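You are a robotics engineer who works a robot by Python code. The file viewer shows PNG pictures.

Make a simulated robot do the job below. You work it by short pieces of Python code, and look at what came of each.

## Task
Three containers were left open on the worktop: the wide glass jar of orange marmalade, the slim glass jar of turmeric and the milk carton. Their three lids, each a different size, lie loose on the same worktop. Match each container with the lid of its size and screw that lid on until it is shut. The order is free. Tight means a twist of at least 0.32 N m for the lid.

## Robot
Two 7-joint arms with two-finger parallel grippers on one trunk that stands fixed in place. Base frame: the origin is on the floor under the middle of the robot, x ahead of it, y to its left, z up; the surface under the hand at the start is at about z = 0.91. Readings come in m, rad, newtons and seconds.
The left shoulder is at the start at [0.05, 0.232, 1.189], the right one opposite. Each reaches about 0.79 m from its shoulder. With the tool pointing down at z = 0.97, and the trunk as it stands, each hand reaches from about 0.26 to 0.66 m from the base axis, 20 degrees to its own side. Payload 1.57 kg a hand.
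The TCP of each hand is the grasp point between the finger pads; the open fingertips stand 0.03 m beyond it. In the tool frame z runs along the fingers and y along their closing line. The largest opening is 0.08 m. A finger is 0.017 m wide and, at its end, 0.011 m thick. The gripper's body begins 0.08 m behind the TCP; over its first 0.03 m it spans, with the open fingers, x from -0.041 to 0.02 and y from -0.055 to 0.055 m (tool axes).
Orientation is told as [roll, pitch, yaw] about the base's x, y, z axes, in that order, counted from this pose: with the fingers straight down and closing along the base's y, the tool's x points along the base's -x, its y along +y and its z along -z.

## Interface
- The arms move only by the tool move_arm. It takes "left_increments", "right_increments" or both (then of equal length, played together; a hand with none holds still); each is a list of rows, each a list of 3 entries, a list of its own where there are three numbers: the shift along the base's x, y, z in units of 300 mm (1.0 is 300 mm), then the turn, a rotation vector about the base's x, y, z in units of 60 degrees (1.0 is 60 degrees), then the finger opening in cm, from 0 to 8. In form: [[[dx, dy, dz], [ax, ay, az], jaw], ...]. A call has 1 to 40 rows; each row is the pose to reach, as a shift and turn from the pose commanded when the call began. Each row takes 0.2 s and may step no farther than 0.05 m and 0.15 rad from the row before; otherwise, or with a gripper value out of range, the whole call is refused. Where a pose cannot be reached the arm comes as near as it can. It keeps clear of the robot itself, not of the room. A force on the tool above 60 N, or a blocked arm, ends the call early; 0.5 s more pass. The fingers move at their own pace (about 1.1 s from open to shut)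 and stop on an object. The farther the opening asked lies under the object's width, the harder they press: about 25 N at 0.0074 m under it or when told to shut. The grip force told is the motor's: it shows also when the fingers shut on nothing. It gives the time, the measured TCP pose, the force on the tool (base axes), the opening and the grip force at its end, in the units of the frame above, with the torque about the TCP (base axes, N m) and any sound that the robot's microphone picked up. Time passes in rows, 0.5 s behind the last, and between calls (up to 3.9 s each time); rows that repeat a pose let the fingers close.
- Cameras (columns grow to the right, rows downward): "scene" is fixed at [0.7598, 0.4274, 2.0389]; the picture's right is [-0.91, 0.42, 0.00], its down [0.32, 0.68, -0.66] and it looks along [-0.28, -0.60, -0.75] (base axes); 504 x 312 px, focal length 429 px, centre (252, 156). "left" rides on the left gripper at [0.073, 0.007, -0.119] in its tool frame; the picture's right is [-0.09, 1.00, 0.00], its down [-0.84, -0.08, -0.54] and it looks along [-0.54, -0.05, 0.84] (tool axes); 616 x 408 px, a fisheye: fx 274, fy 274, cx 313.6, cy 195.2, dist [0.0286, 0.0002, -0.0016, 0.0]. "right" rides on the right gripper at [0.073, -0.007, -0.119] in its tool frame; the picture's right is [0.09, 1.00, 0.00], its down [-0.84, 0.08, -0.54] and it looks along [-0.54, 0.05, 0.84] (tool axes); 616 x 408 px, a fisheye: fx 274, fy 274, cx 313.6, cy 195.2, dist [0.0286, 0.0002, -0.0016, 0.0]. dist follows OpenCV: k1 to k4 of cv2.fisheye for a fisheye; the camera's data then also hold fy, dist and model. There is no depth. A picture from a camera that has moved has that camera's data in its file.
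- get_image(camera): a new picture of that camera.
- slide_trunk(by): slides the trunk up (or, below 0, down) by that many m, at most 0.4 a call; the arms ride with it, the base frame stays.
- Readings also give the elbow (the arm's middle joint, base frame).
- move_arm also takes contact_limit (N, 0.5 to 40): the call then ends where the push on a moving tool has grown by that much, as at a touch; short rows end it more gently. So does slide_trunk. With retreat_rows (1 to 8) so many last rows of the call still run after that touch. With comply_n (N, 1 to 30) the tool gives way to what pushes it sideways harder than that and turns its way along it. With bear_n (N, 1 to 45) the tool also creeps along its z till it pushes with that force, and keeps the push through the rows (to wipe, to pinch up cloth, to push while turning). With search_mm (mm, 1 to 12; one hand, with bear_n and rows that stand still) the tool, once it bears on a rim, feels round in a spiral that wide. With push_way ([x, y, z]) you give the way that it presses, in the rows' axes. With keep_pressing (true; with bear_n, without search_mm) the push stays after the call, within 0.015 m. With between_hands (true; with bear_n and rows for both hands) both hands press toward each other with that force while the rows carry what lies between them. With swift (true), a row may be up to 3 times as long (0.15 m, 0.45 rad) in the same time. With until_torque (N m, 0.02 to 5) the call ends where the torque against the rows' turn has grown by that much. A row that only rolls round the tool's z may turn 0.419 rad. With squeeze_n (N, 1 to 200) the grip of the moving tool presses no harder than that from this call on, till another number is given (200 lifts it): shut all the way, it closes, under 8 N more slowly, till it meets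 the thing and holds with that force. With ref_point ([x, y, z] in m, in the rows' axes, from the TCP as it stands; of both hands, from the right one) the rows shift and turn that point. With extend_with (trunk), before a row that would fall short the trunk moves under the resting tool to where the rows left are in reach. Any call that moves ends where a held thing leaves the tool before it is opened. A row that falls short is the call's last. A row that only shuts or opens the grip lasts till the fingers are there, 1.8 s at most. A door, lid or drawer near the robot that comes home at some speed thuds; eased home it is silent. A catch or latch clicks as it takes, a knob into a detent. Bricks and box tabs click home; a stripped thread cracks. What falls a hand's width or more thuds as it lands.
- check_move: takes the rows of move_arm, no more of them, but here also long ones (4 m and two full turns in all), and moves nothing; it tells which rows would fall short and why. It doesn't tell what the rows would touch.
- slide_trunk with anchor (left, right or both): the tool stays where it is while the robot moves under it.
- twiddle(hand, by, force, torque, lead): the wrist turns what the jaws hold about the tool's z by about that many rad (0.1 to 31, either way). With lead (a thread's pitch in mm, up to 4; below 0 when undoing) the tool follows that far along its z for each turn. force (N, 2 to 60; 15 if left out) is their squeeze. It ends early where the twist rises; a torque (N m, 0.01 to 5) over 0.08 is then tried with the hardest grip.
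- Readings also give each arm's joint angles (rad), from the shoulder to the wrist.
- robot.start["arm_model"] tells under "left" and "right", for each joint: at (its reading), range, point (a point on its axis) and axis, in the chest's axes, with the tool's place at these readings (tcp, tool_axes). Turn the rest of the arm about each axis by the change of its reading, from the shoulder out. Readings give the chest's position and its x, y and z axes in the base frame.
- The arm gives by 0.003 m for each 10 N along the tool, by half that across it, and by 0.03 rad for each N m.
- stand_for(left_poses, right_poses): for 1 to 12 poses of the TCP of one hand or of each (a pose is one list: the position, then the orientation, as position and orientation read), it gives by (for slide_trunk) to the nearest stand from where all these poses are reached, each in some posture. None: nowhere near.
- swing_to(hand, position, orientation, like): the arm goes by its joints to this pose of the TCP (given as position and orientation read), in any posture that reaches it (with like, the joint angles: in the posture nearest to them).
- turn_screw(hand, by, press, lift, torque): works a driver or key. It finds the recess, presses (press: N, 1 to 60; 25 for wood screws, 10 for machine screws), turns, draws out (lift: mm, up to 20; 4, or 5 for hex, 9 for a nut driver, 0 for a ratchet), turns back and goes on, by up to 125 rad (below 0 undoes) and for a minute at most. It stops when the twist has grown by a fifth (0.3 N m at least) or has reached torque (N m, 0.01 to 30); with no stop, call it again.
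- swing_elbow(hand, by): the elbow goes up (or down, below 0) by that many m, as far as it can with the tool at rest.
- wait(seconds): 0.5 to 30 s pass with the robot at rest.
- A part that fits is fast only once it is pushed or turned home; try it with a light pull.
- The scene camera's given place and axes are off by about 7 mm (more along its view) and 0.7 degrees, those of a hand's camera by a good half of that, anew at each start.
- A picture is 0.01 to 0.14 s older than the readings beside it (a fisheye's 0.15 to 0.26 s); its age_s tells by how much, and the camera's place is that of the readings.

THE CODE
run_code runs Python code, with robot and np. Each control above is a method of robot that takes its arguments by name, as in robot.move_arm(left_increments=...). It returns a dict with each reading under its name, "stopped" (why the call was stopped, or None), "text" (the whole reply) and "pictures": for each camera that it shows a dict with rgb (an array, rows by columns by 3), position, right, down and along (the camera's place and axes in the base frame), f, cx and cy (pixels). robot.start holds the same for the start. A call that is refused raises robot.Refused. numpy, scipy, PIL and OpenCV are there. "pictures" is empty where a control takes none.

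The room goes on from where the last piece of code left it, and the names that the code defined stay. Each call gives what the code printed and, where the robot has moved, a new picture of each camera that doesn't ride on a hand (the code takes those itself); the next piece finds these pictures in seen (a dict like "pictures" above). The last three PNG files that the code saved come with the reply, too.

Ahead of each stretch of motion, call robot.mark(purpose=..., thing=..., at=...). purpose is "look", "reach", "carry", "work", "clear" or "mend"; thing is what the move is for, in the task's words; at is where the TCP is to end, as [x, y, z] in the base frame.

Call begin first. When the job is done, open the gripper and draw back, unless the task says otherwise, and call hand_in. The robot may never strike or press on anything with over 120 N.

Request:
begin()

```text
The code runs in /workdir/runs/start0.
time: 0.0
left_position: [0.2786, -0.0561, 1.3287]
left_orientation: [0.0, -0.001, 0.0]
left_force: [-0.4, 0.3, -1.1]
left_ft_torque: [0.0, 0.0, 0.03]
left_grip_width: 0.0799
left_gripper_force: 0.0
left_joint angles: [2.384, -0.058, -1.297, 1.157, -0.838, 2.011, -1.637]
left_elbow: [0.2487, 0.1945, 1.4083]
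right_position: [0.3558, -0.3944, 1.2796]
right_orientation: [0.0, -0.001, 0.0]
right_force: [-0.1, -0.2, -0.6]
right_ft_torque: [0.0, -0.03, 0.03]
right_grip_width: 0.0799
right_gripper_force: 0.1
right_joint angles: [-0.113, 2.321, 0.454, 1.459, 2.318, -1.866, 0.227]
right_elbow: [0.0925, -0.4412, 1.394]
trunk travel left (down, up): [-0.357, 0.085]
chest position: [0.0008, -0.0001, 1.1894]
chest axes: [[1.0, 0.0, 0.0], [0.0, 1.0, 0.0], [0.0, 0.0, 1.0]]
at 0 s; pictures: scene
```

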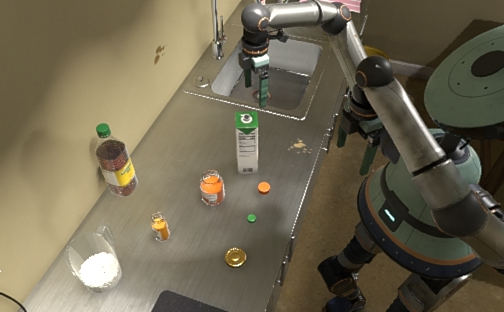

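```python
from PIL import Image
import cv2, json
print(robot.start.keys())
for k,v in robot.start.items():
    if k not in('pictures','text'): print(k,v)
P={}
for c in ['scene','left','right']:
    r=robot.get_image(camera=c)
    print(r.keys())
    p=r['pictures'][c]
    P[c]=p
    print({k:v for k,v in p.items() if k!='rgb'})
    im=Image.fromarray(p['rgb'])
    s=3 if c=='scene' else 2
    im.resize((im.width*s,im.height*s),Image.LANCZOS).save(c+'.png')
```

```text
dict_keys(['stopped', 'text', 'time', 'left_position', 'left_orientation', 'left_force', 'left_ft_torque', 'left_grip_width', 'left_gripper_force', 'left_joint angles', 'left_elbow', 'right_position', 'right_orientation', 'right_force', 'right_ft_torque', 'right_grip_width', 'right_gripper_force', 'right_joint angles', 'right_elbow', 'trunk travel left (down, up)', 'chest position', 'chest axes', 'pictures', 'arm_model'])
stopped None
time 0.0
left_position [0.2786, -0.0561, 1.3287]
left_orientation [0.0, -0.001, 0.0]
left_force [-0.4, 0.3, -1.1]
left_ft_torque [0.0, 0.0, 0.03]
left_grip_width 0.0799
left_gripper_force 0.0
left_joint angles [2.384, -0.058, -1.297, 1.157, -0.838, 2.011, -1.637]
left_elbow [0.2487, 0.1945, 1.4083]
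right_position [0.3558, -0.3944, 1.2796]
right_orientation [0.0, -0.001, 0.0]
right_force [-0.1, -0.2, -0.6]
right_ft_torque [0.0, -0.03, 0.03]
right_grip_width 0.0799
right_gripper_force 0.1
right_joint angles [-0.113, 2.321, 0.454, 1.459, 2.318, -1.866, 0.227]
right_elbow [0.0925, -0.4412, 1.394]
trunk travel left (down, up) [-0.357, 0.085]
chest position [0.0008, -0.0001, 1.1894]
chest axes [[1.0, 0.0, 0.0], [0.0, 1.0, 0.0], [0.0, 0.0, 1.0]]
arm_model {'left': {'at': [2.38412, -0.05812, -1.29626, 1.15646, -0.83811, 2.00992, -1.63782], 'range': [[-1.15192, 2.96706], [-0.40143, 2.56563], [-2.56563, 2.56563], [0.03491, 2.51327], [-2.86234, 2.86234], [-2.00713, 2.00713], [-3.00197, 3.00197]], 'point': [[0.05, 0.1677, 0.0], [0.05, 0.2321, 0.0], [0.1106, 0.227, 0.0641], [0.2473, 0.1958, 0.2165], [0.2673, 0.1201, 0.2674], [0.2791, -0.0549, 0.3498], [0.2791, -0.0549, 0.2948]], 'axis': [[0.0, -1.0, 0.0], [-0.7265, 0.0, 0.6871], [-0.686, 0.0581, -0.7253], [0.6885, -0.2707, -0.6728], [-0.0607, 0.903, -0.4253], [0.9978, 0.067, -0.0001], [0.0001, 0.0002, 1.0]], 'slides': [False, False, False, False, False, False, False], 'tcp': [0.279, -0.055, 0.1398], 'tool_axes': [[-1.0, 0.0, 0.0001], [0.0, 1.0, -0.0002], [-0.0001, -0.0002, -1.0]]}, 'right': {'at': [-0.11345, 2.32164, 0.45361, 1.45892, 2.31692, -1.86593, 0.22689], 'range': [[-1.15192, 2.96706], [-0.40143, 2.56563], [-2.56563, 2.56563], [0.03491, 2.51327], [-2.86234, 2.86234], [-2.00713, 2.00713], [-3.00197, 3.00197]], 'point': [[0.05, -0.1677, 0.0], [0.05, -0.2321, 0.0], [0.0568, -0.2967, 0.0599], [0.0913, -0.4414, 0.204], [0.1758, -0.437, 0.2435], [0.3565, -0.3952, 0.2999], [0.3565, -0.3952, 0.2449]], 'axis': [[0.0, -1.0, 0.0], [-0.9936, 0.0, 0.1132], [0.0772, -0.7311, 0.6778], [-0.361, 0.6132, 0.7026], [0.9322, 0.2154, 0.2909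], [0.2252, -0.9743, -0.0001], [0.0, 0.0001, -1.0]], 'slides': [False, False, False, False, False, False, False], 'tcp': [0.3565, -0.3952, 0.0899], 'tool_axes': [[-1.0, -0.0001, 0.0], [-0.0001, 1.0, 0.0001], [0.0, 0.0001, -1.0]]}}
dict_keys(['stopped', 'text', 'taken', 'pictures'])
{'position': array([0.7598, 0.4274, 2.0389]), 'right': array([-0.9069,  0.4213,  0.    ]), 'down': array([ 0.3175,  0.6835, -0.6572]), 'along': array([-0.2769, -0.5961, -0.7537]), 'f': 428.6, 'cx': 252.0, 'cy': 156.0, 'age_s': 0.034}
dict_keys(['stopped', 'text', 'taken', 'pictures'])
{'position': array([ 0.2059, -0.0465,  1.4486]), 'right': array([ 9.180e-02,  9.958e-01, -7.000e-04]), 'down': array([ 0.8368, -0.0768,  0.542 ]), 'along': array([ 0.5396, -0.0503, -0.8404]), 'f': 274.0, 'cx': 313.6, 'cy': 195.2, 'fy': 274.0, 'dist': array([ 0.0286,  0.0002, -0.0016,  0.    ]), 'model': 'fisheye', 'age_s': 0.197}
dict_keys(['stopped', 'text', 'taken', 'pictures'])
{'position': array([ 0.2845, -0.4013,  1.3971]), 'right': array([-0.0925,  0.9957,  0.    ]), 'down': array([0.8375, 0.0779, 0.5408]), 'along': array([ 0.5385,  0.05  , -0.8412]), 'f': 274.0, 'cx': 313.6, 'cy': 195.2, 'fy': 274.0, 'dist': array([ 0.0286,  0.0002, -0.0016,  0.    ]), 'model': 'fisheye', 'age_s': 0.242}
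at 0 s; pictures: scene.png, left.png, right.png
```

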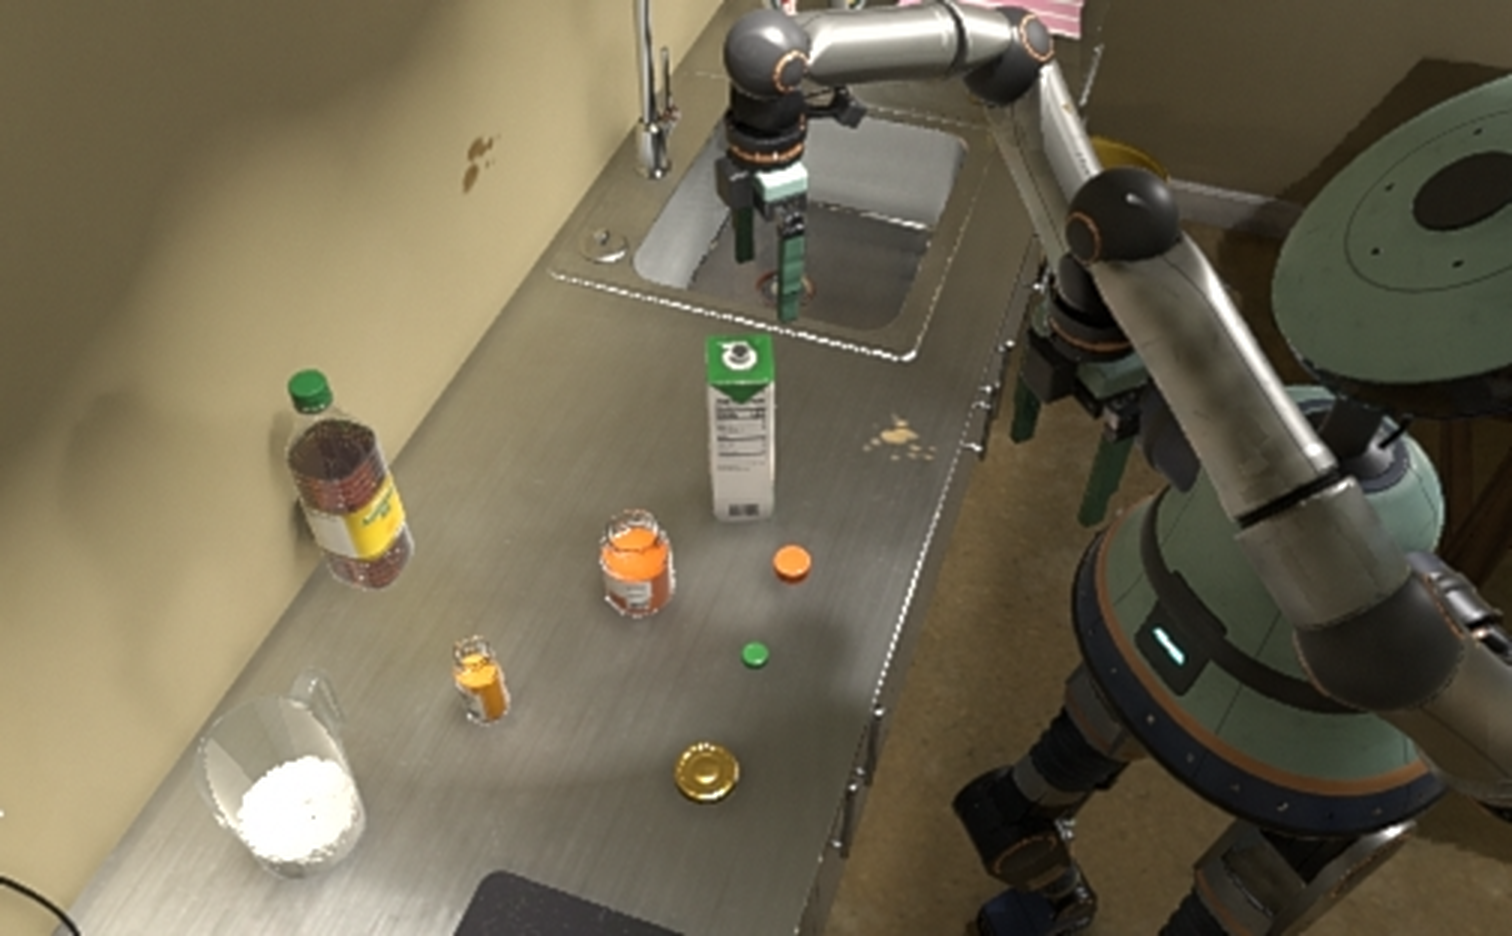

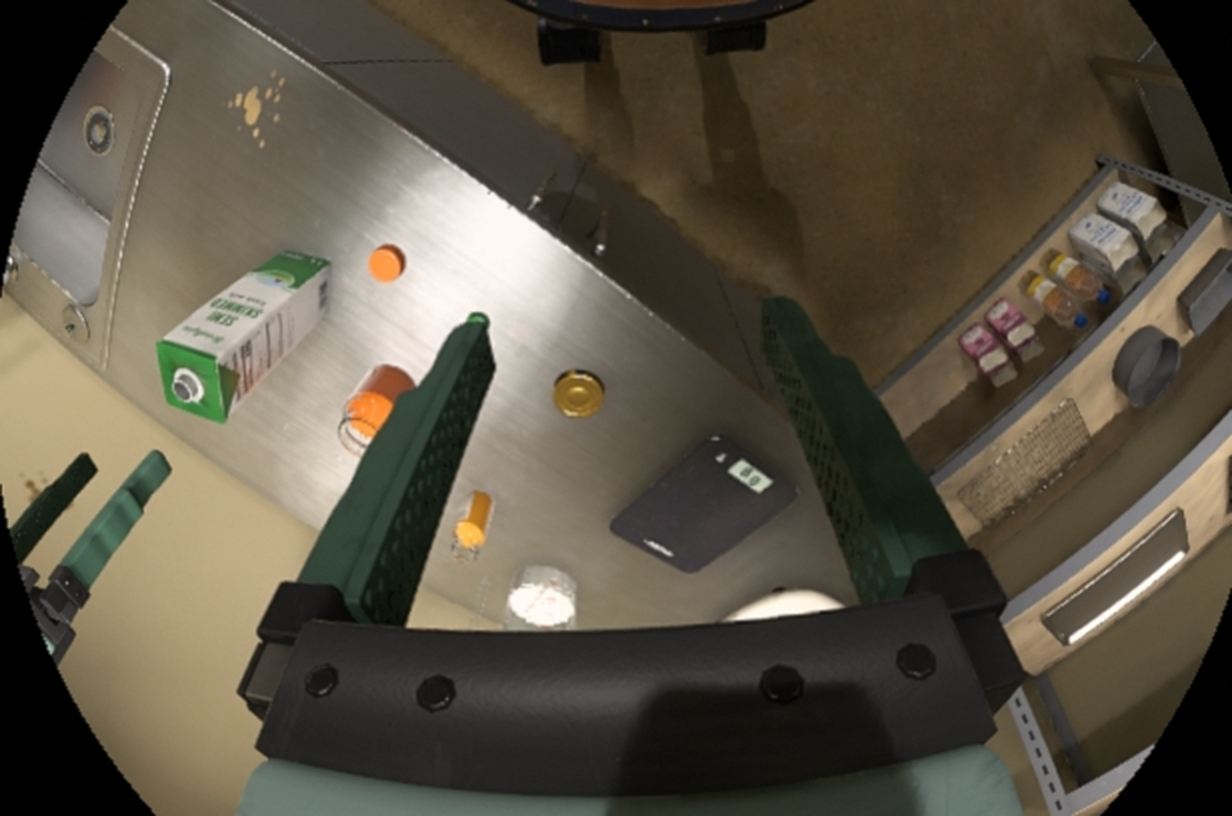

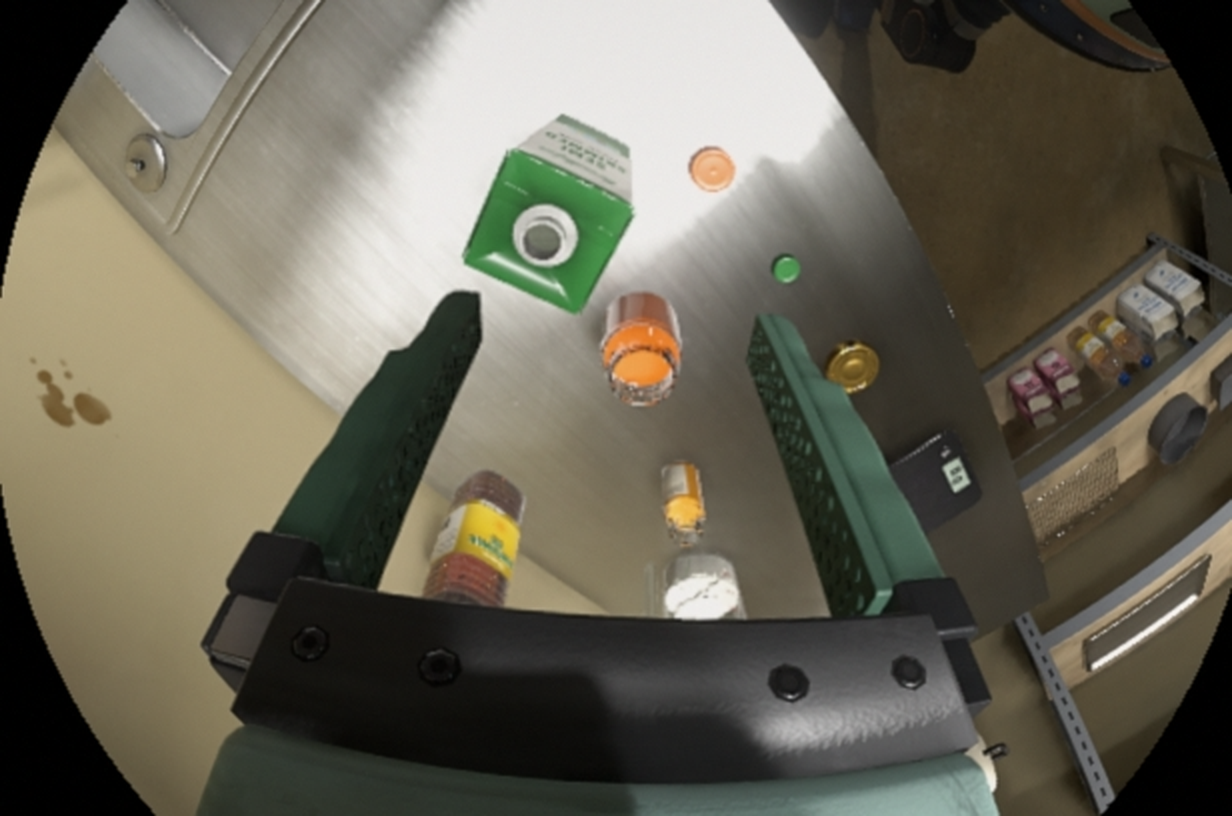

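```python
from PIL import ImageDraw
from scipy.spatial.transform import Rotation as Rot
from scipy.optimize import least_squares
np.set_printoptions(precision=4,suppress=True)
def camR(p): return np.array([p['right'],p['down'],p['along']]).T
def ray(p,u,v):
    x=(u-p['cx'])/p['f']; y=(v-p['cy'])/p.get('fy',p['f'])
    if p.get('model')=='fisheye':
        td=np.hypot(x,y); t=td; k=p['dist']
        for i in range(20): t=td/(1+k[0]*t**2+k[1]*t**4+k[2]*t**6+k[3]*t**8)
        d=np.array([np.sin(t)*x/max(td,1e-9),np.sin(t)*y/max(td,1e-9),np.cos(t)])
    else: d=np.array([x,y,1.])
    d=camR(p)@d
    return d/np.linalg.norm(d)
def proj(p,X):
    X=np.atleast_2d(X); c=np.linalg.solve(camR(p),(X-p['position']).T).T
    if p.get('model')=='fisheye':
        r=np.hypot(c[:,0],c[:,1]); t=np.arctan2(r,c[:,2]); k=p['dist']
        td=t*(1+k[0]*t**2+k[1]*t**4+k[2]*t**6+k[3]*t**8)
        x=td*c[:,0]/np.maximum(r,1e-12); y=td*c[:,1]/np.maximum(r,1e-12)
    else: x=c[:,0]/c[:,2]; y=c[:,1]/c[:,2]
    return np.c_[x*p['f']+p['cx'],y*p.get('fy',p['f'])+p['cy']]
def onz(p,u,v,z):
    d=ray(p,u,v); return p['position']+d*(z-p['position'][2])/d[2]
def tri(obs):
    A=np.zeros((3,3));b=np.zeros(3)
    for p,u,v in obs:
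        d=ray(p,u,v);M=np.eye(3)-np.outer(d,d);A+=M;b+=M@p['position']
    X=np.linalg.solve(A,b)
    return X,[ (proj(p,X)[0]-[u,v]).round(1) for p,u,v in obs]
def crop(p,u0,v0,u1,v1,s=8,curves=(),grid=10,name=None,gain=1.0):
    a=np.clip(p['rgb'].astype(float)*gain,0,255).astype(np.uint8)
    im=Image.fromarray(a).crop((u0,v0,u1,v1)).resize(((u1-u0)*s,(v1-v0)*s),Image.BICUBIC)
    d=ImageDraw.Draw(im)
    if grid:
        for u in range((u0//grid+1)*grid,u1,grid):
            x=(u-u0+.5)*s; d.line([x,0,x,8],fill=(0,255,255)); d.text((x-8,9),str(u),fill=(0,255,255))
        for v in range((v0//grid+1)*grid,v1,grid):
            y=(v-v0+.5)*s; d.line([0,y,8,y],fill=(0,255,255)); d.text((10,y-5),str(v),fill=(0,255,255))
    for c,col in curves:
        for u,v in c:
            x=(u-u0+.5)*s;y=(v-v0+.5)*s; d.ellipse([x-1,y-1,x+1,y+1],fill=col)
    if name: im.save(name)
    return im
def grab(c,n=6):
    ps=[robot.get_image(camera=c)['pictures'][c] for i in range(n)]
    p=dict(ps[-1]); p['rgb']=np.mean([q['rgb'].astype(float) for q in ps],0).round().astype(np.uint8)
    return p
P0={c:grab(c) for c in ['scene','left','right']}
print(np.abs(P0['scene']['rgb'].astype(int)-P['scene']['rgb']).mean())
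crop(P0['scene'],140,100,290,280,7,name='a.png')
crop(P0['left'],70,110,320,290,6,name='b.png')
crop(P0['right'],220,45,450,285,6,name='c.png')
```

```text
0.6477729446479447
at 0 s; pictures: a.png, b.png, c.png
```

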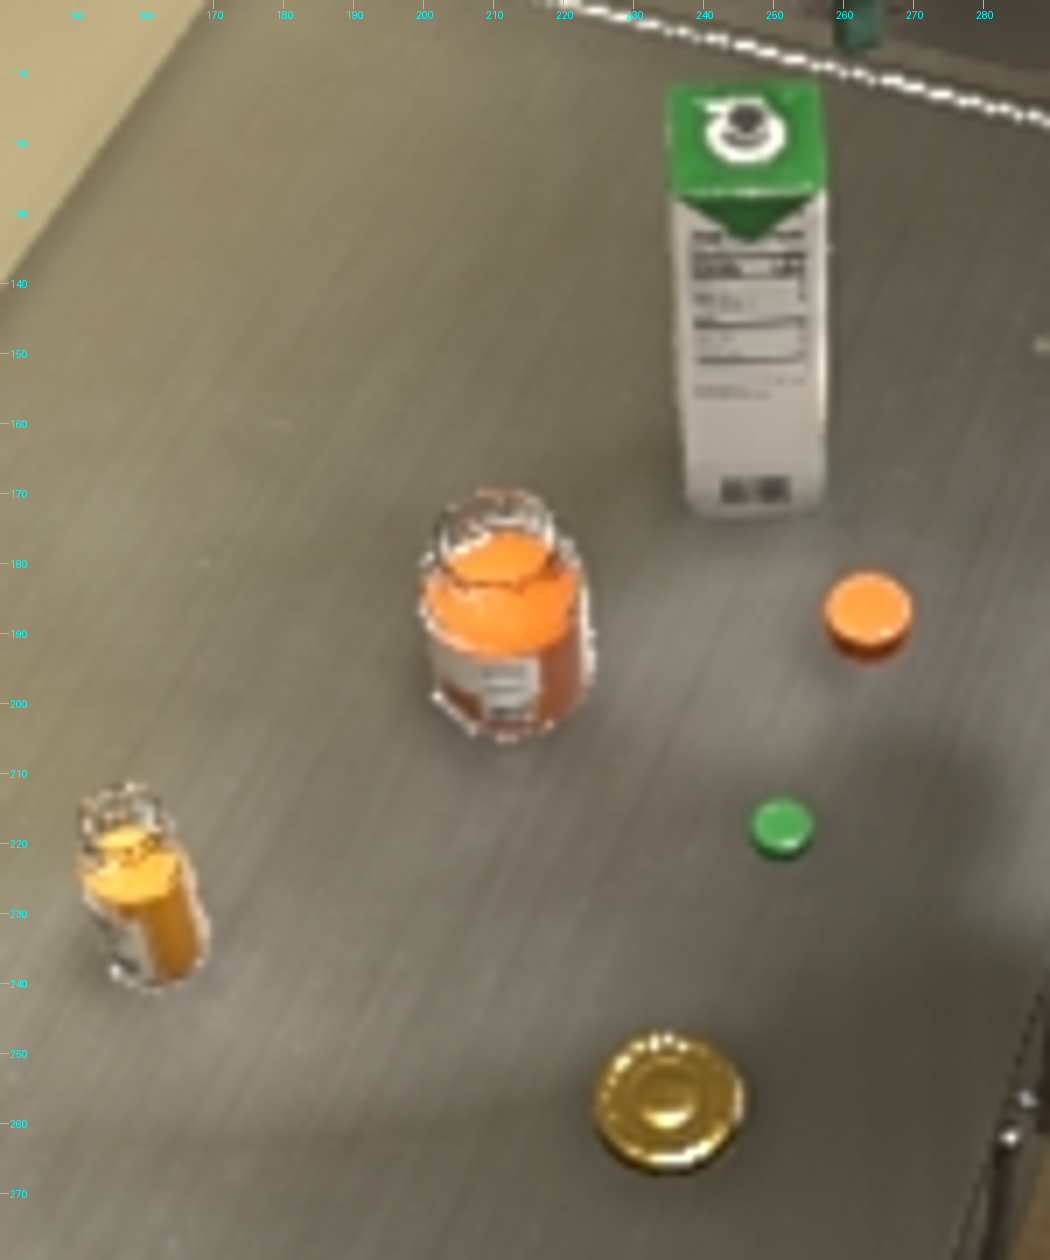

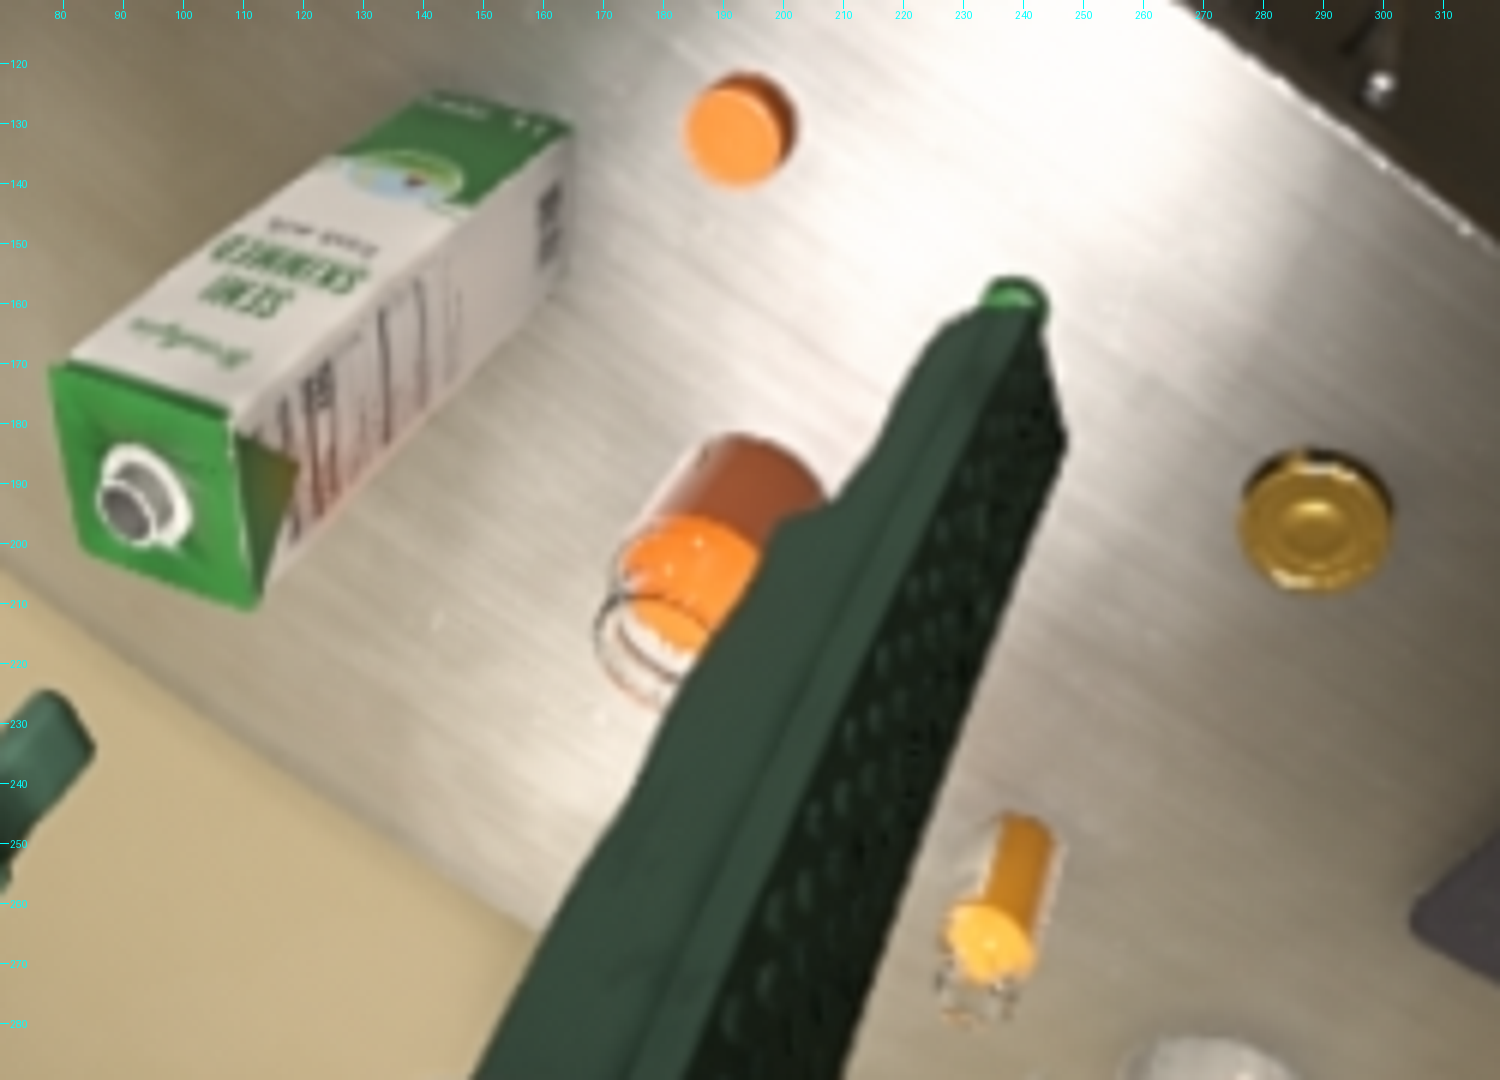

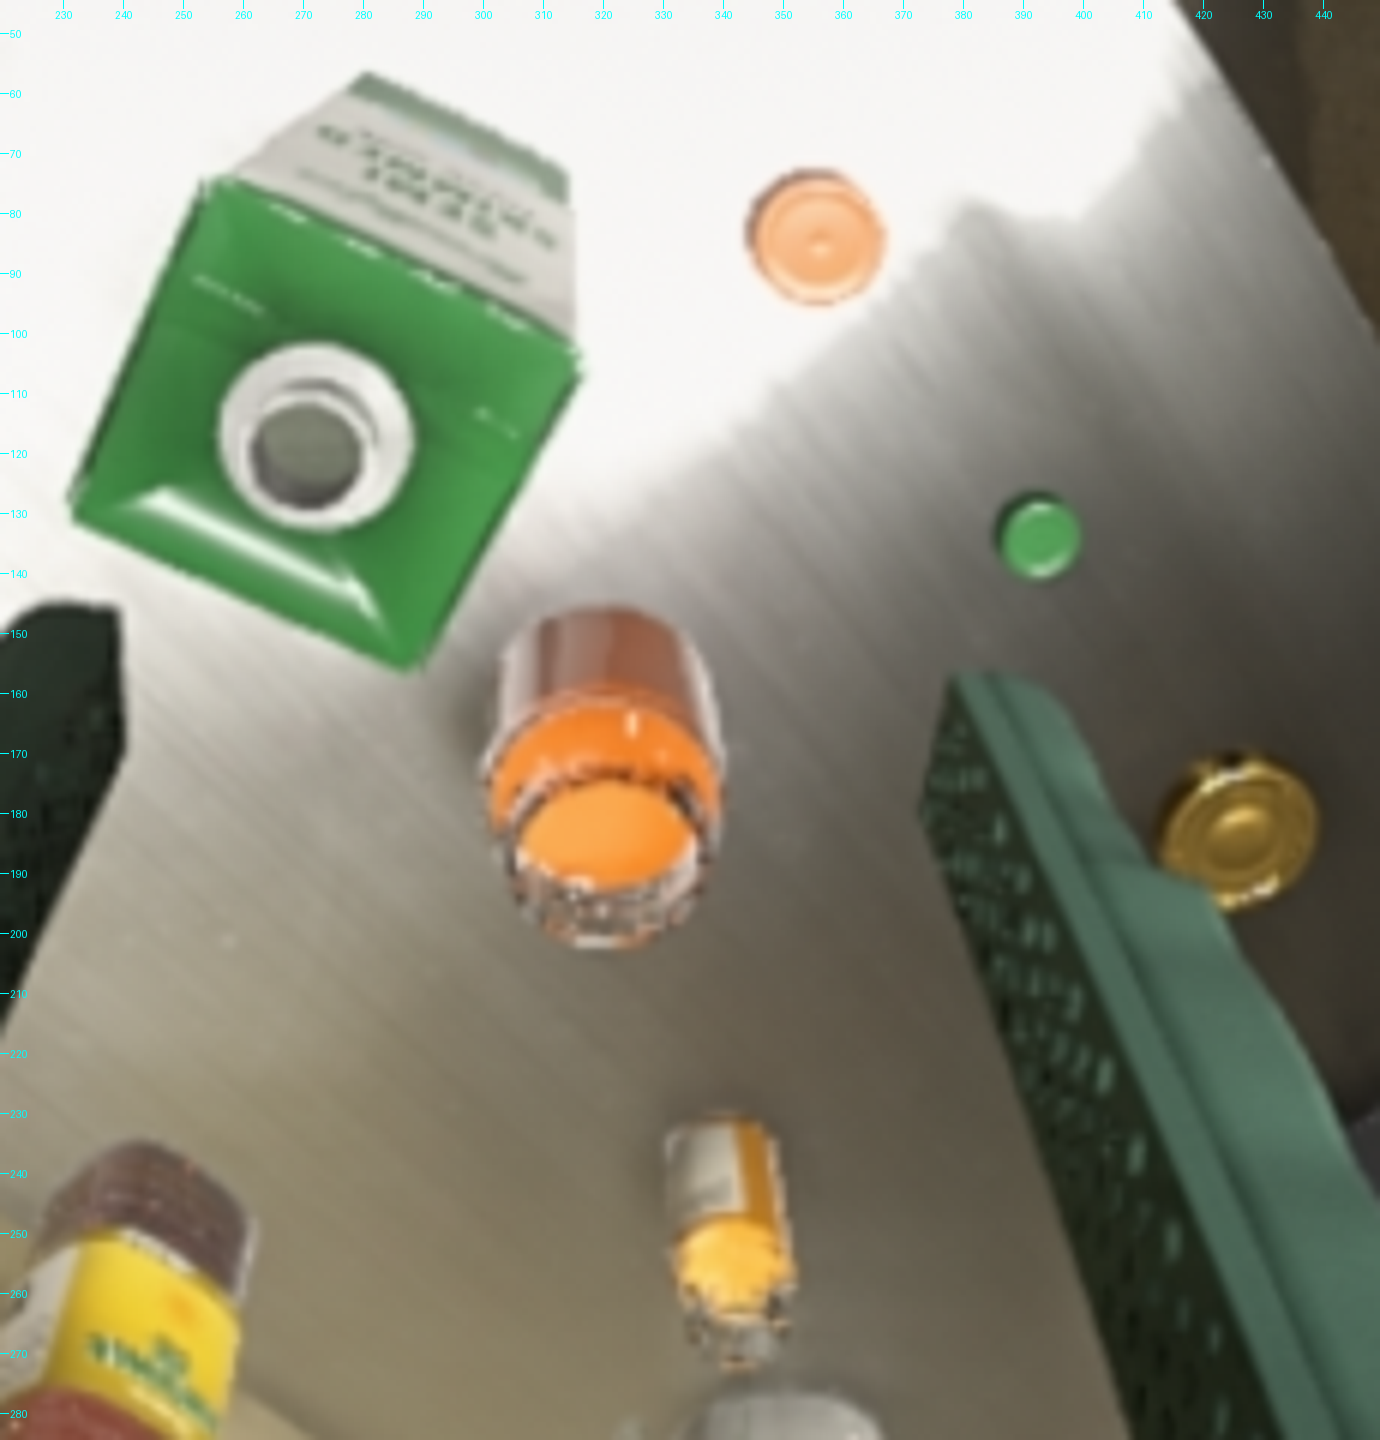

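```python
S,L,R=P0['scene'],P0['left'],P0['right']
fs=lambda x,y:(S,140+x/7-.5,100+y/7-.5)
fl=lambda x,y:(L,70+x/6-.5,110+y/6-.5)
fr=lambda x,y:(R,220+x/6-.5,45+y/6-.5)
pts={
'orange':[fs(868,608),fl(734,137),fr(820,243)],
'green':[fs(782,824),fr(1041,539)],
'gold':[fs(669,1099),fl(1315,527),fr(1241,837)],
'spout':[fs(746,117),fl(125,514),fr(307,456)],
'flange':[fs(745,132),fl(146,496),fr(316,436)],
'marm_top':[fs(497,540),fr(607,858)],
'marm_fill':[fs(500,594),fr(606,795)],
'turm_top':[fs(122,821),fl(976,990),fr(737,1337)],
'turm_fill':[fs(130,866),fl(991,943),fr(735,1262)],
'c1':[fs(826,193),fl(232,413),fr(585,358)],
'c2':[fs(822,82),fl(49,365),fr(207,175)],
'c3':[fs(668,84),fl(82,552),fr(68,515)],
'c4':[fs(671,196),fl(256,612),fr(415,678)],
'b1':[fs(824,514),fl(574,127),fr(570,178)],
'b2':[fl(433,91),fr(365,70)],
}
for k,o in pts.items():
    print(k,*tri(o))
    h=[q for q in o if q[0] is not S]
    if len(h)==2: print('    hands',*tri(h))
for u,v in [(1040,240),(880,700),(800,930)]: print('edge',onz(S,u/3,v/3,.91))
for u,v in [(550,250),(300,600),(80,910)]: print('wall',onz(S,u/3,v/3,.91))
print('vinegar',onz(S,372/3,550/3,.91),'jug',onz(S,310/3,830/3,.91),'scale',onz(S,495/3,875/3,.93),onz(S,680/3,933/3,.93))
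```

```text
orange [ 0.3634 -0.3236  0.9161] [array([ 1.7, -0.2]), array([0.8, 0.1]), array([-2.3,  2.2])]
    hands [ 0.359  -0.3213  0.9244] [array([-0.2, -0.6]), array([0.1, 0.8])]
green [ 0.449  -0.2356  0.9083] [array([1.6, 0.3]), array([-1.7,  1.9])]
gold [ 0.5494 -0.1346  0.9112] [array([ 1.1, -0.4]), array([ 1.1, -0.9]), array([-1.7,  1.9])]
    hands [ 0.5423 -0.1361  0.9205] [array([-0.2, -1.2]), array([0.1, 1.3])]
spout [ 0.3715 -0.44    1.1364] [array([ 1.6, -0.6]), array([ 2.4, -0.2]), array([-4. ,  3.2])]
    hands [ 0.3657 -0.4348  1.1456] [array([-0.1, -0.4]), array([0.1, 0.7])]
flange [ 0.3716 -0.4402  1.1265] [array([ 1.7, -0.4]), array([ 2.1, -0.2]), array([-4.1,  3.6])]
    hands [ 0.3658 -0.4347  1.1355] [array([-0.2, -0.6]), array([0.1, 1. ])]
marm_top [ 0.527  -0.3695  0.9979] [array([1.2, 0.6]), array([-1.7,  1.7])]
marm_fill [ 0.5282 -0.3692  0.9595] [array([1.3, 0.6]), array([-1.7,  1.8])]
turm_top [ 0.7199 -0.3018  0.997 ] [array([ 0.7, -0.3]), array([1.3, 0.2]), array([-1.4,  0.3])]
    hands [ 0.7105 -0.3008  1.0046] [array([0., 0.]), array([ 0., -0.])]
turm_fill [ 0.7208 -0.3015  0.9639] [array([ 1.2, -0.3]), array([ 1.6, -1. ]), array([-2.1,  2.2])]
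    hands [ 0.7069 -0.2997  0.9756] [array([-0.2, -1.4]), array([0. , 1.7])]
c1 [ 0.3537 -0.3954  1.1222] [array([ 1.7, -0.5]), array([2.2, 0.8]), array([-3.9,  2. ])]
    hands [ 0.3491 -0.392   1.1292] [array([0.1, 0.3]), array([-0. , -0.4])]
c2 [ 0.3269 -0.4591  1.124 ] [array([ 1.2, -0.7]), array([ 2. , -0.3]), array([-2.9,  2.9])]
    hands [ 0.3231 -0.4546  1.1321] [array([-0.1, -0.2]), array([0.1, 0.5])]
c3 [ 0.3893 -0.4856  1.1236] [array([ 1.5, -0.4]), array([ 2.3, -0.3]), array([-3.9,  3.1])]
    hands [ 0.3823 -0.4778  1.1345] [array([-0.2, -0.4]), array([0.1, 0.8])]
c4 [ 0.4163 -0.4208  1.1239] [array([ 1.4, -0.5]), array([ 2.4, -0.1]), array([-3.7,  2.4])]
    hands [ 0.4095 -0.4163  1.1327] [array([-0.1, -0.4]), array([0. , 0.6])]
b1 [ 0.3531 -0.3968  0.9003] [array([ 1.1, -0.5]), array([ 1.4, -0. ]), array([-1.9,  1.5])]
    hands [ 0.3491 -0.3937  0.911 ] [array([-0.1, -0.2]), array([0. , 0.3])]
b2 [ 0.3233 -0.4546  0.9082] [array([-0.3, -0.6]), array([0.1, 0.9])]
    hands [ 0.3233 -0.4546  0.9082] [array([-0.3, -0.6]), array([0.1, 0.9])]
edge [-0.1855 -0.6786  0.91  ]
edge [ 0.3624 -0.1319  0.91  ]
edge [0.5387 0.0441 0.91  ]
wall [ 0.4339 -0.9427  0.91  ]
wall [ 0.8661 -0.501   0.91  ]
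wall [ 1.1159 -0.244   0.91  ]
vinegar [ 0.7799 -0.5351  0.91  ] jug [ 0.9126 -0.2338  0.91  ] scale [ 0.7687 -0.1091  0.93  ] [0.6385 0.0093 0.93  ]
at 0 s; pictures: none, as the robot has not moved
```

```python
R0=np.diag([-1.,1,-1])
def toolR(o): return Rot.from_euler('xyz',o).as_matrix()@R0
def oriOf(Rm): return Rot.from_matrix(Rm@R0).as_euler('xyz')
st=robot.start
def fingerpts(w):
    out=[]
    for s in(-1,1):
        for x in np.linspace(-.0085,.0085,9): out.append([x,s*w/2,.03])
        for z in np.linspace(-.05,.03,33):
            for x in(-.0085,.0085): out.append([x,s*w/2,z])
    return np.array(out)
for h,p,n in(('right',R,'a.png'),('left',L,'b.png')):
    X=np.array(st[h+'_position'])+fingerpts(.08)@toolR(st[h+'_orientation']).T
    crop(p,140,130,480,320,4,[(proj(p,X),(255,0,0))],name=n,gain=2,grid=20)
crop(S,225,0,400,185,7,name='c.png',gain=1.6)
AM=st['arm_model']
def fk(h,q,chest=np.array([0,0,1.189])):
    m=AM[h]; Rm=np.eye(3); t=np.zeros(3); P_=[]
    for i in range(7):
        p=np.array(m['point'][i]);a=np.array(m['axis'][i]);a=a/np.linalg.norm(a)
        P_.append(Rm@p+t+chest)
        Ri=Rot.from_rotvec(a*(q[i]-m['at'][i])).as_matrix()
        t=t+Rm@(p-Ri@p); Rm=Rm@Ri
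    return Rm@np.array(m['tcp'])+t+chest, Rm@np.array(m['tool_axes']).T, np.array(P_)
print(fk('right',np.zeros(7)),fk('left',np.zeros(7)))
```

```text
(array([ 0.05  , -0.232 ,  0.3994]), array([[-1.    ,  0.0002, -0.    ],
       [ 0.0002,  1.    ,  0.0002],
       [ 0.    ,  0.0002, -1.    ]]), array([[ 0.05  , -0.1677,  1.189 ],
       [ 0.05  , -0.2321,  1.189 ],
       [ 0.05  , -0.2321,  1.1006],
       [ 0.07  , -0.2321,  0.8945],
       [ 0.05  , -0.2321,  0.8033],
       [ 0.05  , -0.232 ,  0.6094],
       [ 0.05  , -0.232 ,  0.5544]])) (array([0.0499, 0.232 , 0.3995]), array([[-1.    , -0.0001, -0.0001],
       [-0.0001,  1.    , -0.    ],
       [ 0.0001, -0.    , -1.    ]]), array([[0.05  , 0.1677, 1.189 ],
       [0.05  , 0.2321, 1.189 ],
       [0.05  , 0.2321, 1.1006],
       [0.07  , 0.2321, 0.8945],
       [0.05  , 0.2321, 0.8033],
       [0.05  , 0.2321, 0.6095],
       [0.05  , 0.232 , 0.5545]]))
at 0 s; pictures: a.png, b.png, c.png
```

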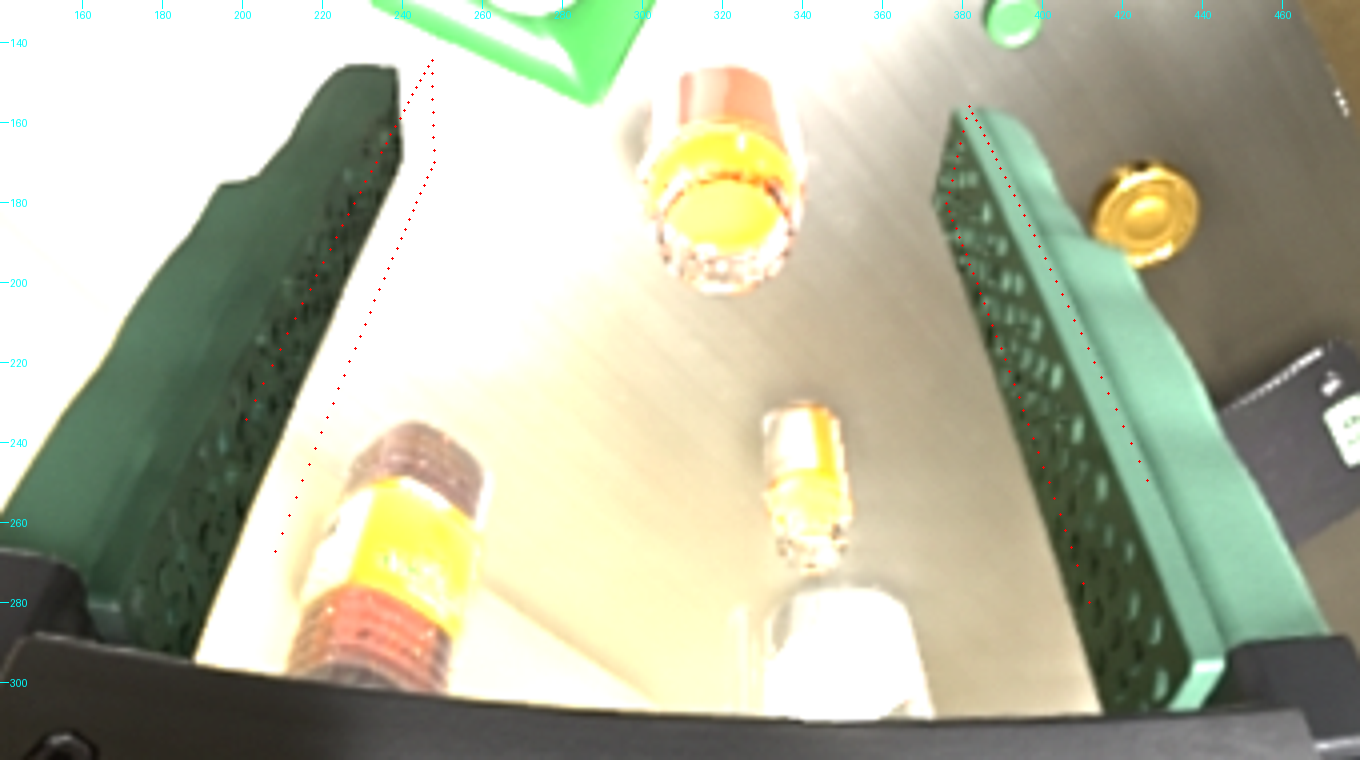

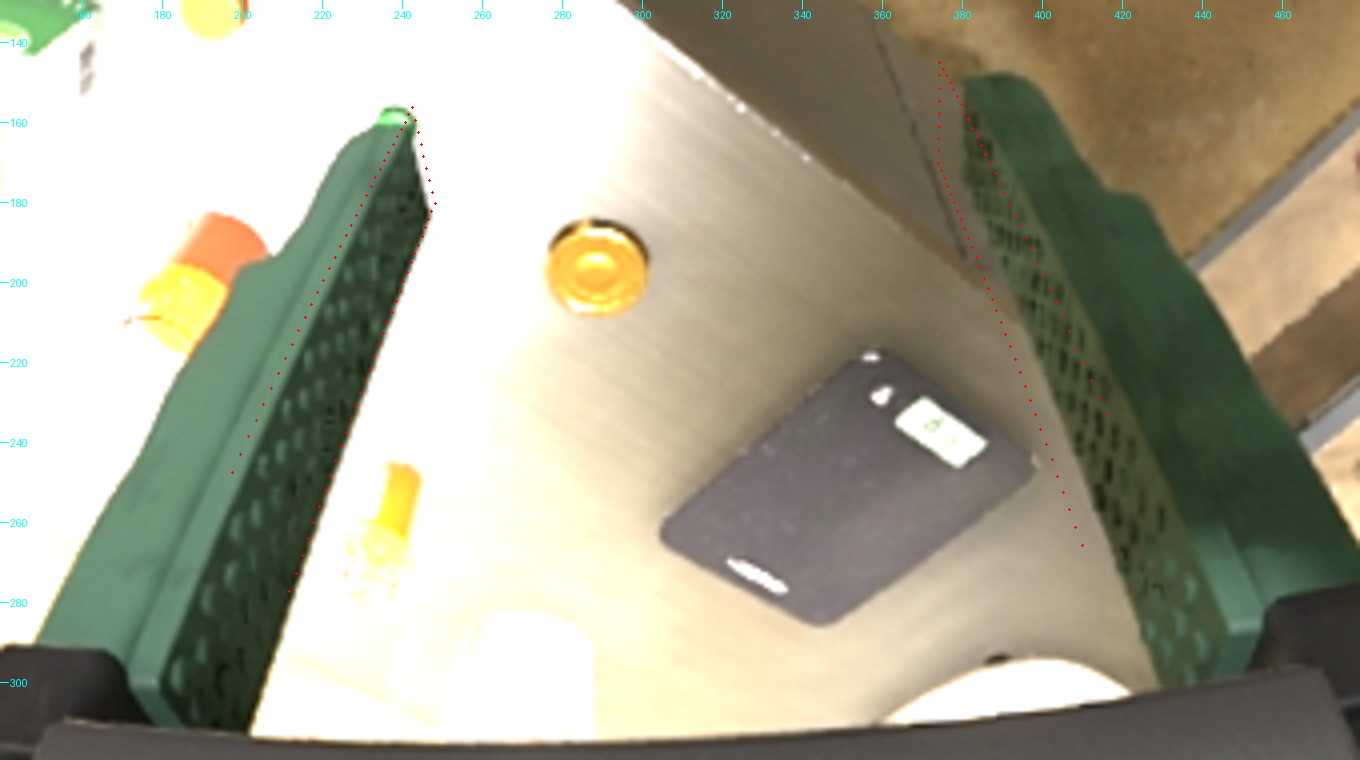

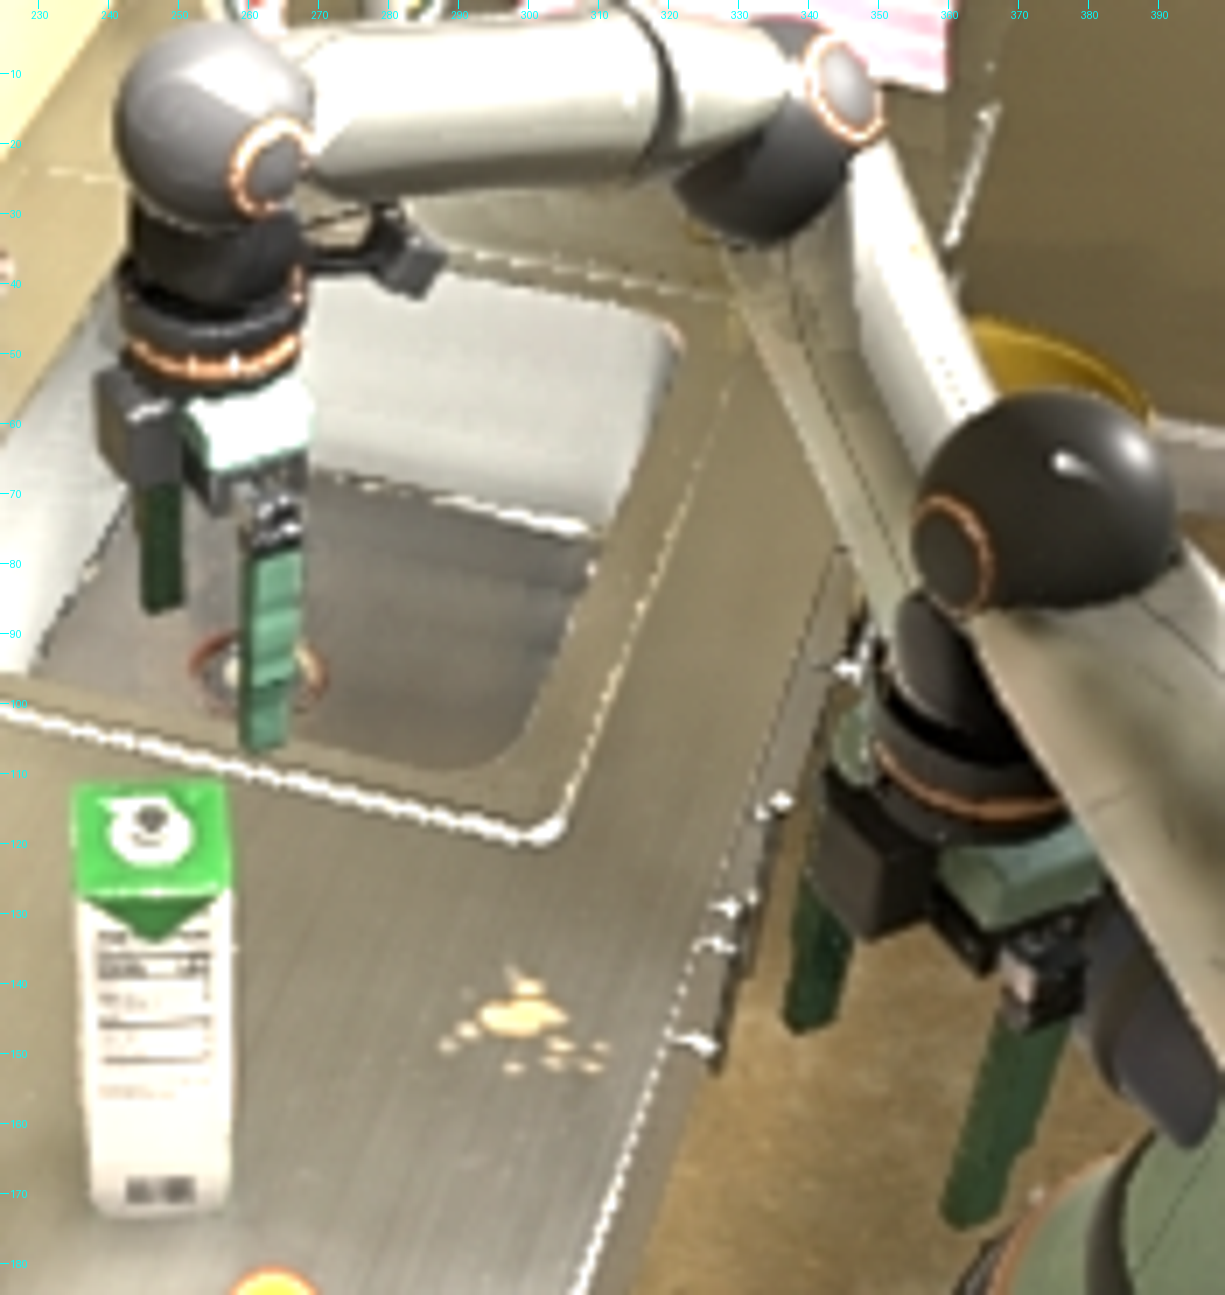

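```python
def ik(h,pos,Rm,q0=None,chest=np.array([0,0,1.189]),n=1,marg=.03):
    lo,hi=np.array(AM[h]['range']).T; lo=lo+marg;hi=hi-marg; best=None
    rng=np.random.default_rng(0)
    for i in range(n):
        q=np.clip(q0,lo+1e-4,hi-1e-4) if (q0 is not None and i==0) else rng.uniform(lo,hi)
        qq=q.copy()
        def f(q):
            p,r,_=fk(h,q,chest); return np.r_[p-pos,.2*Rot.from_matrix(r@Rm.T).as_rotvec(),1e-3*(q-qq)]
        s=least_squares(f,q,bounds=(lo,hi),max_nfev=60)
        e=np.linalg.norm(s.fun[:6])
        if best is None or e<best[0]: best=(e,s.x)
        if e<5e-4: break
    return best
def sideR(az,tilt,up=True):
    # tool z toward azimuth az, tilted down by tilt (deg); camera (tool x) on top if up
    a,t=np.radians([az,tilt])
    z=np.array([np.cos(a)*np.cos(t),np.sin(a)*np.cos(t),-np.sin(t)])
    x=np.array([np.cos(a)*np.sin(t),np.sin(a)*np.sin(t),np.cos(t)])*(1 if up else -1)
    return np.array([x,np.cross(z,x),z]).T
def downR(yaw): return toolR([0,0,np.radians(yaw)])
for name,pos in [('marm',[.515,-.35,.96]),('carton',[.36,-.41,1.05]),('w1',[.47,-.2,.955]),('w2',[.47,-.25,.955]),('w3',[.48,-.29,.955])]:
    for az,tilt in [(-65,15),(-65,25),(-85,15)]:
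        r=robot.stand_for(left_poses=[list(pos)+list(oriOf(sideR(az,tilt)))])
        print(name,az,tilt,r['text'][:120].replace('\n',' '))
for tilt in (90,70,60,50,40):
    r=robot.stand_for(right_poses=[[.712,-.30,.97]+list(oriOf(sideR(-6,tilt)))]);print(tilt,r['text'])
```

```text
marm -65 15 by: None
marm -65 25 by: None
marm -85 15 by: None
carton -65 15 by: None
carton -65 25 by: None
carton -85 15 by: None
w1 -65 15 by: 0.0
w1 -65 25 by: 0.0
w1 -85 15 by: -0.2
w2 -65 15 by: -0.1
w2 -65 25 by: -0.1
w2 -85 15 by: -0.2
w3 -65 15 by: -0.2
w3 -65 25 by: -0.1
w3 -85 15 by: -0.2
90 by: None
70 by: None
60 by: None
50 by: 0.0
40 by: -0.1
at 0 s; pictures: scene
```

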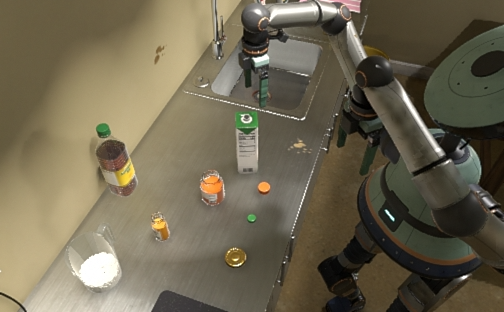

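```python
def hcat(ims,name):
    W=sum(i.width for i in ims);H=max(i.height for i in ims);o=Image.new('RGB',(W,H));x=0
    for i in ims:o.paste(i,(x,0));x+=i.width
    o.save(name)
hcat([crop(R,215,135,260,190,14,gain=1.5,grid=5),crop(R,360,145,405,200,14,gain=2.2,grid=5)],'a.png')
hcat([crop(L,215,145,260,200,14,gain=1.5,grid=5),crop(L,365,135,410,190,14,gain=3,grid=5)],'b.png')
```

```text
at 0 s; pictures: a.png, b.png
```

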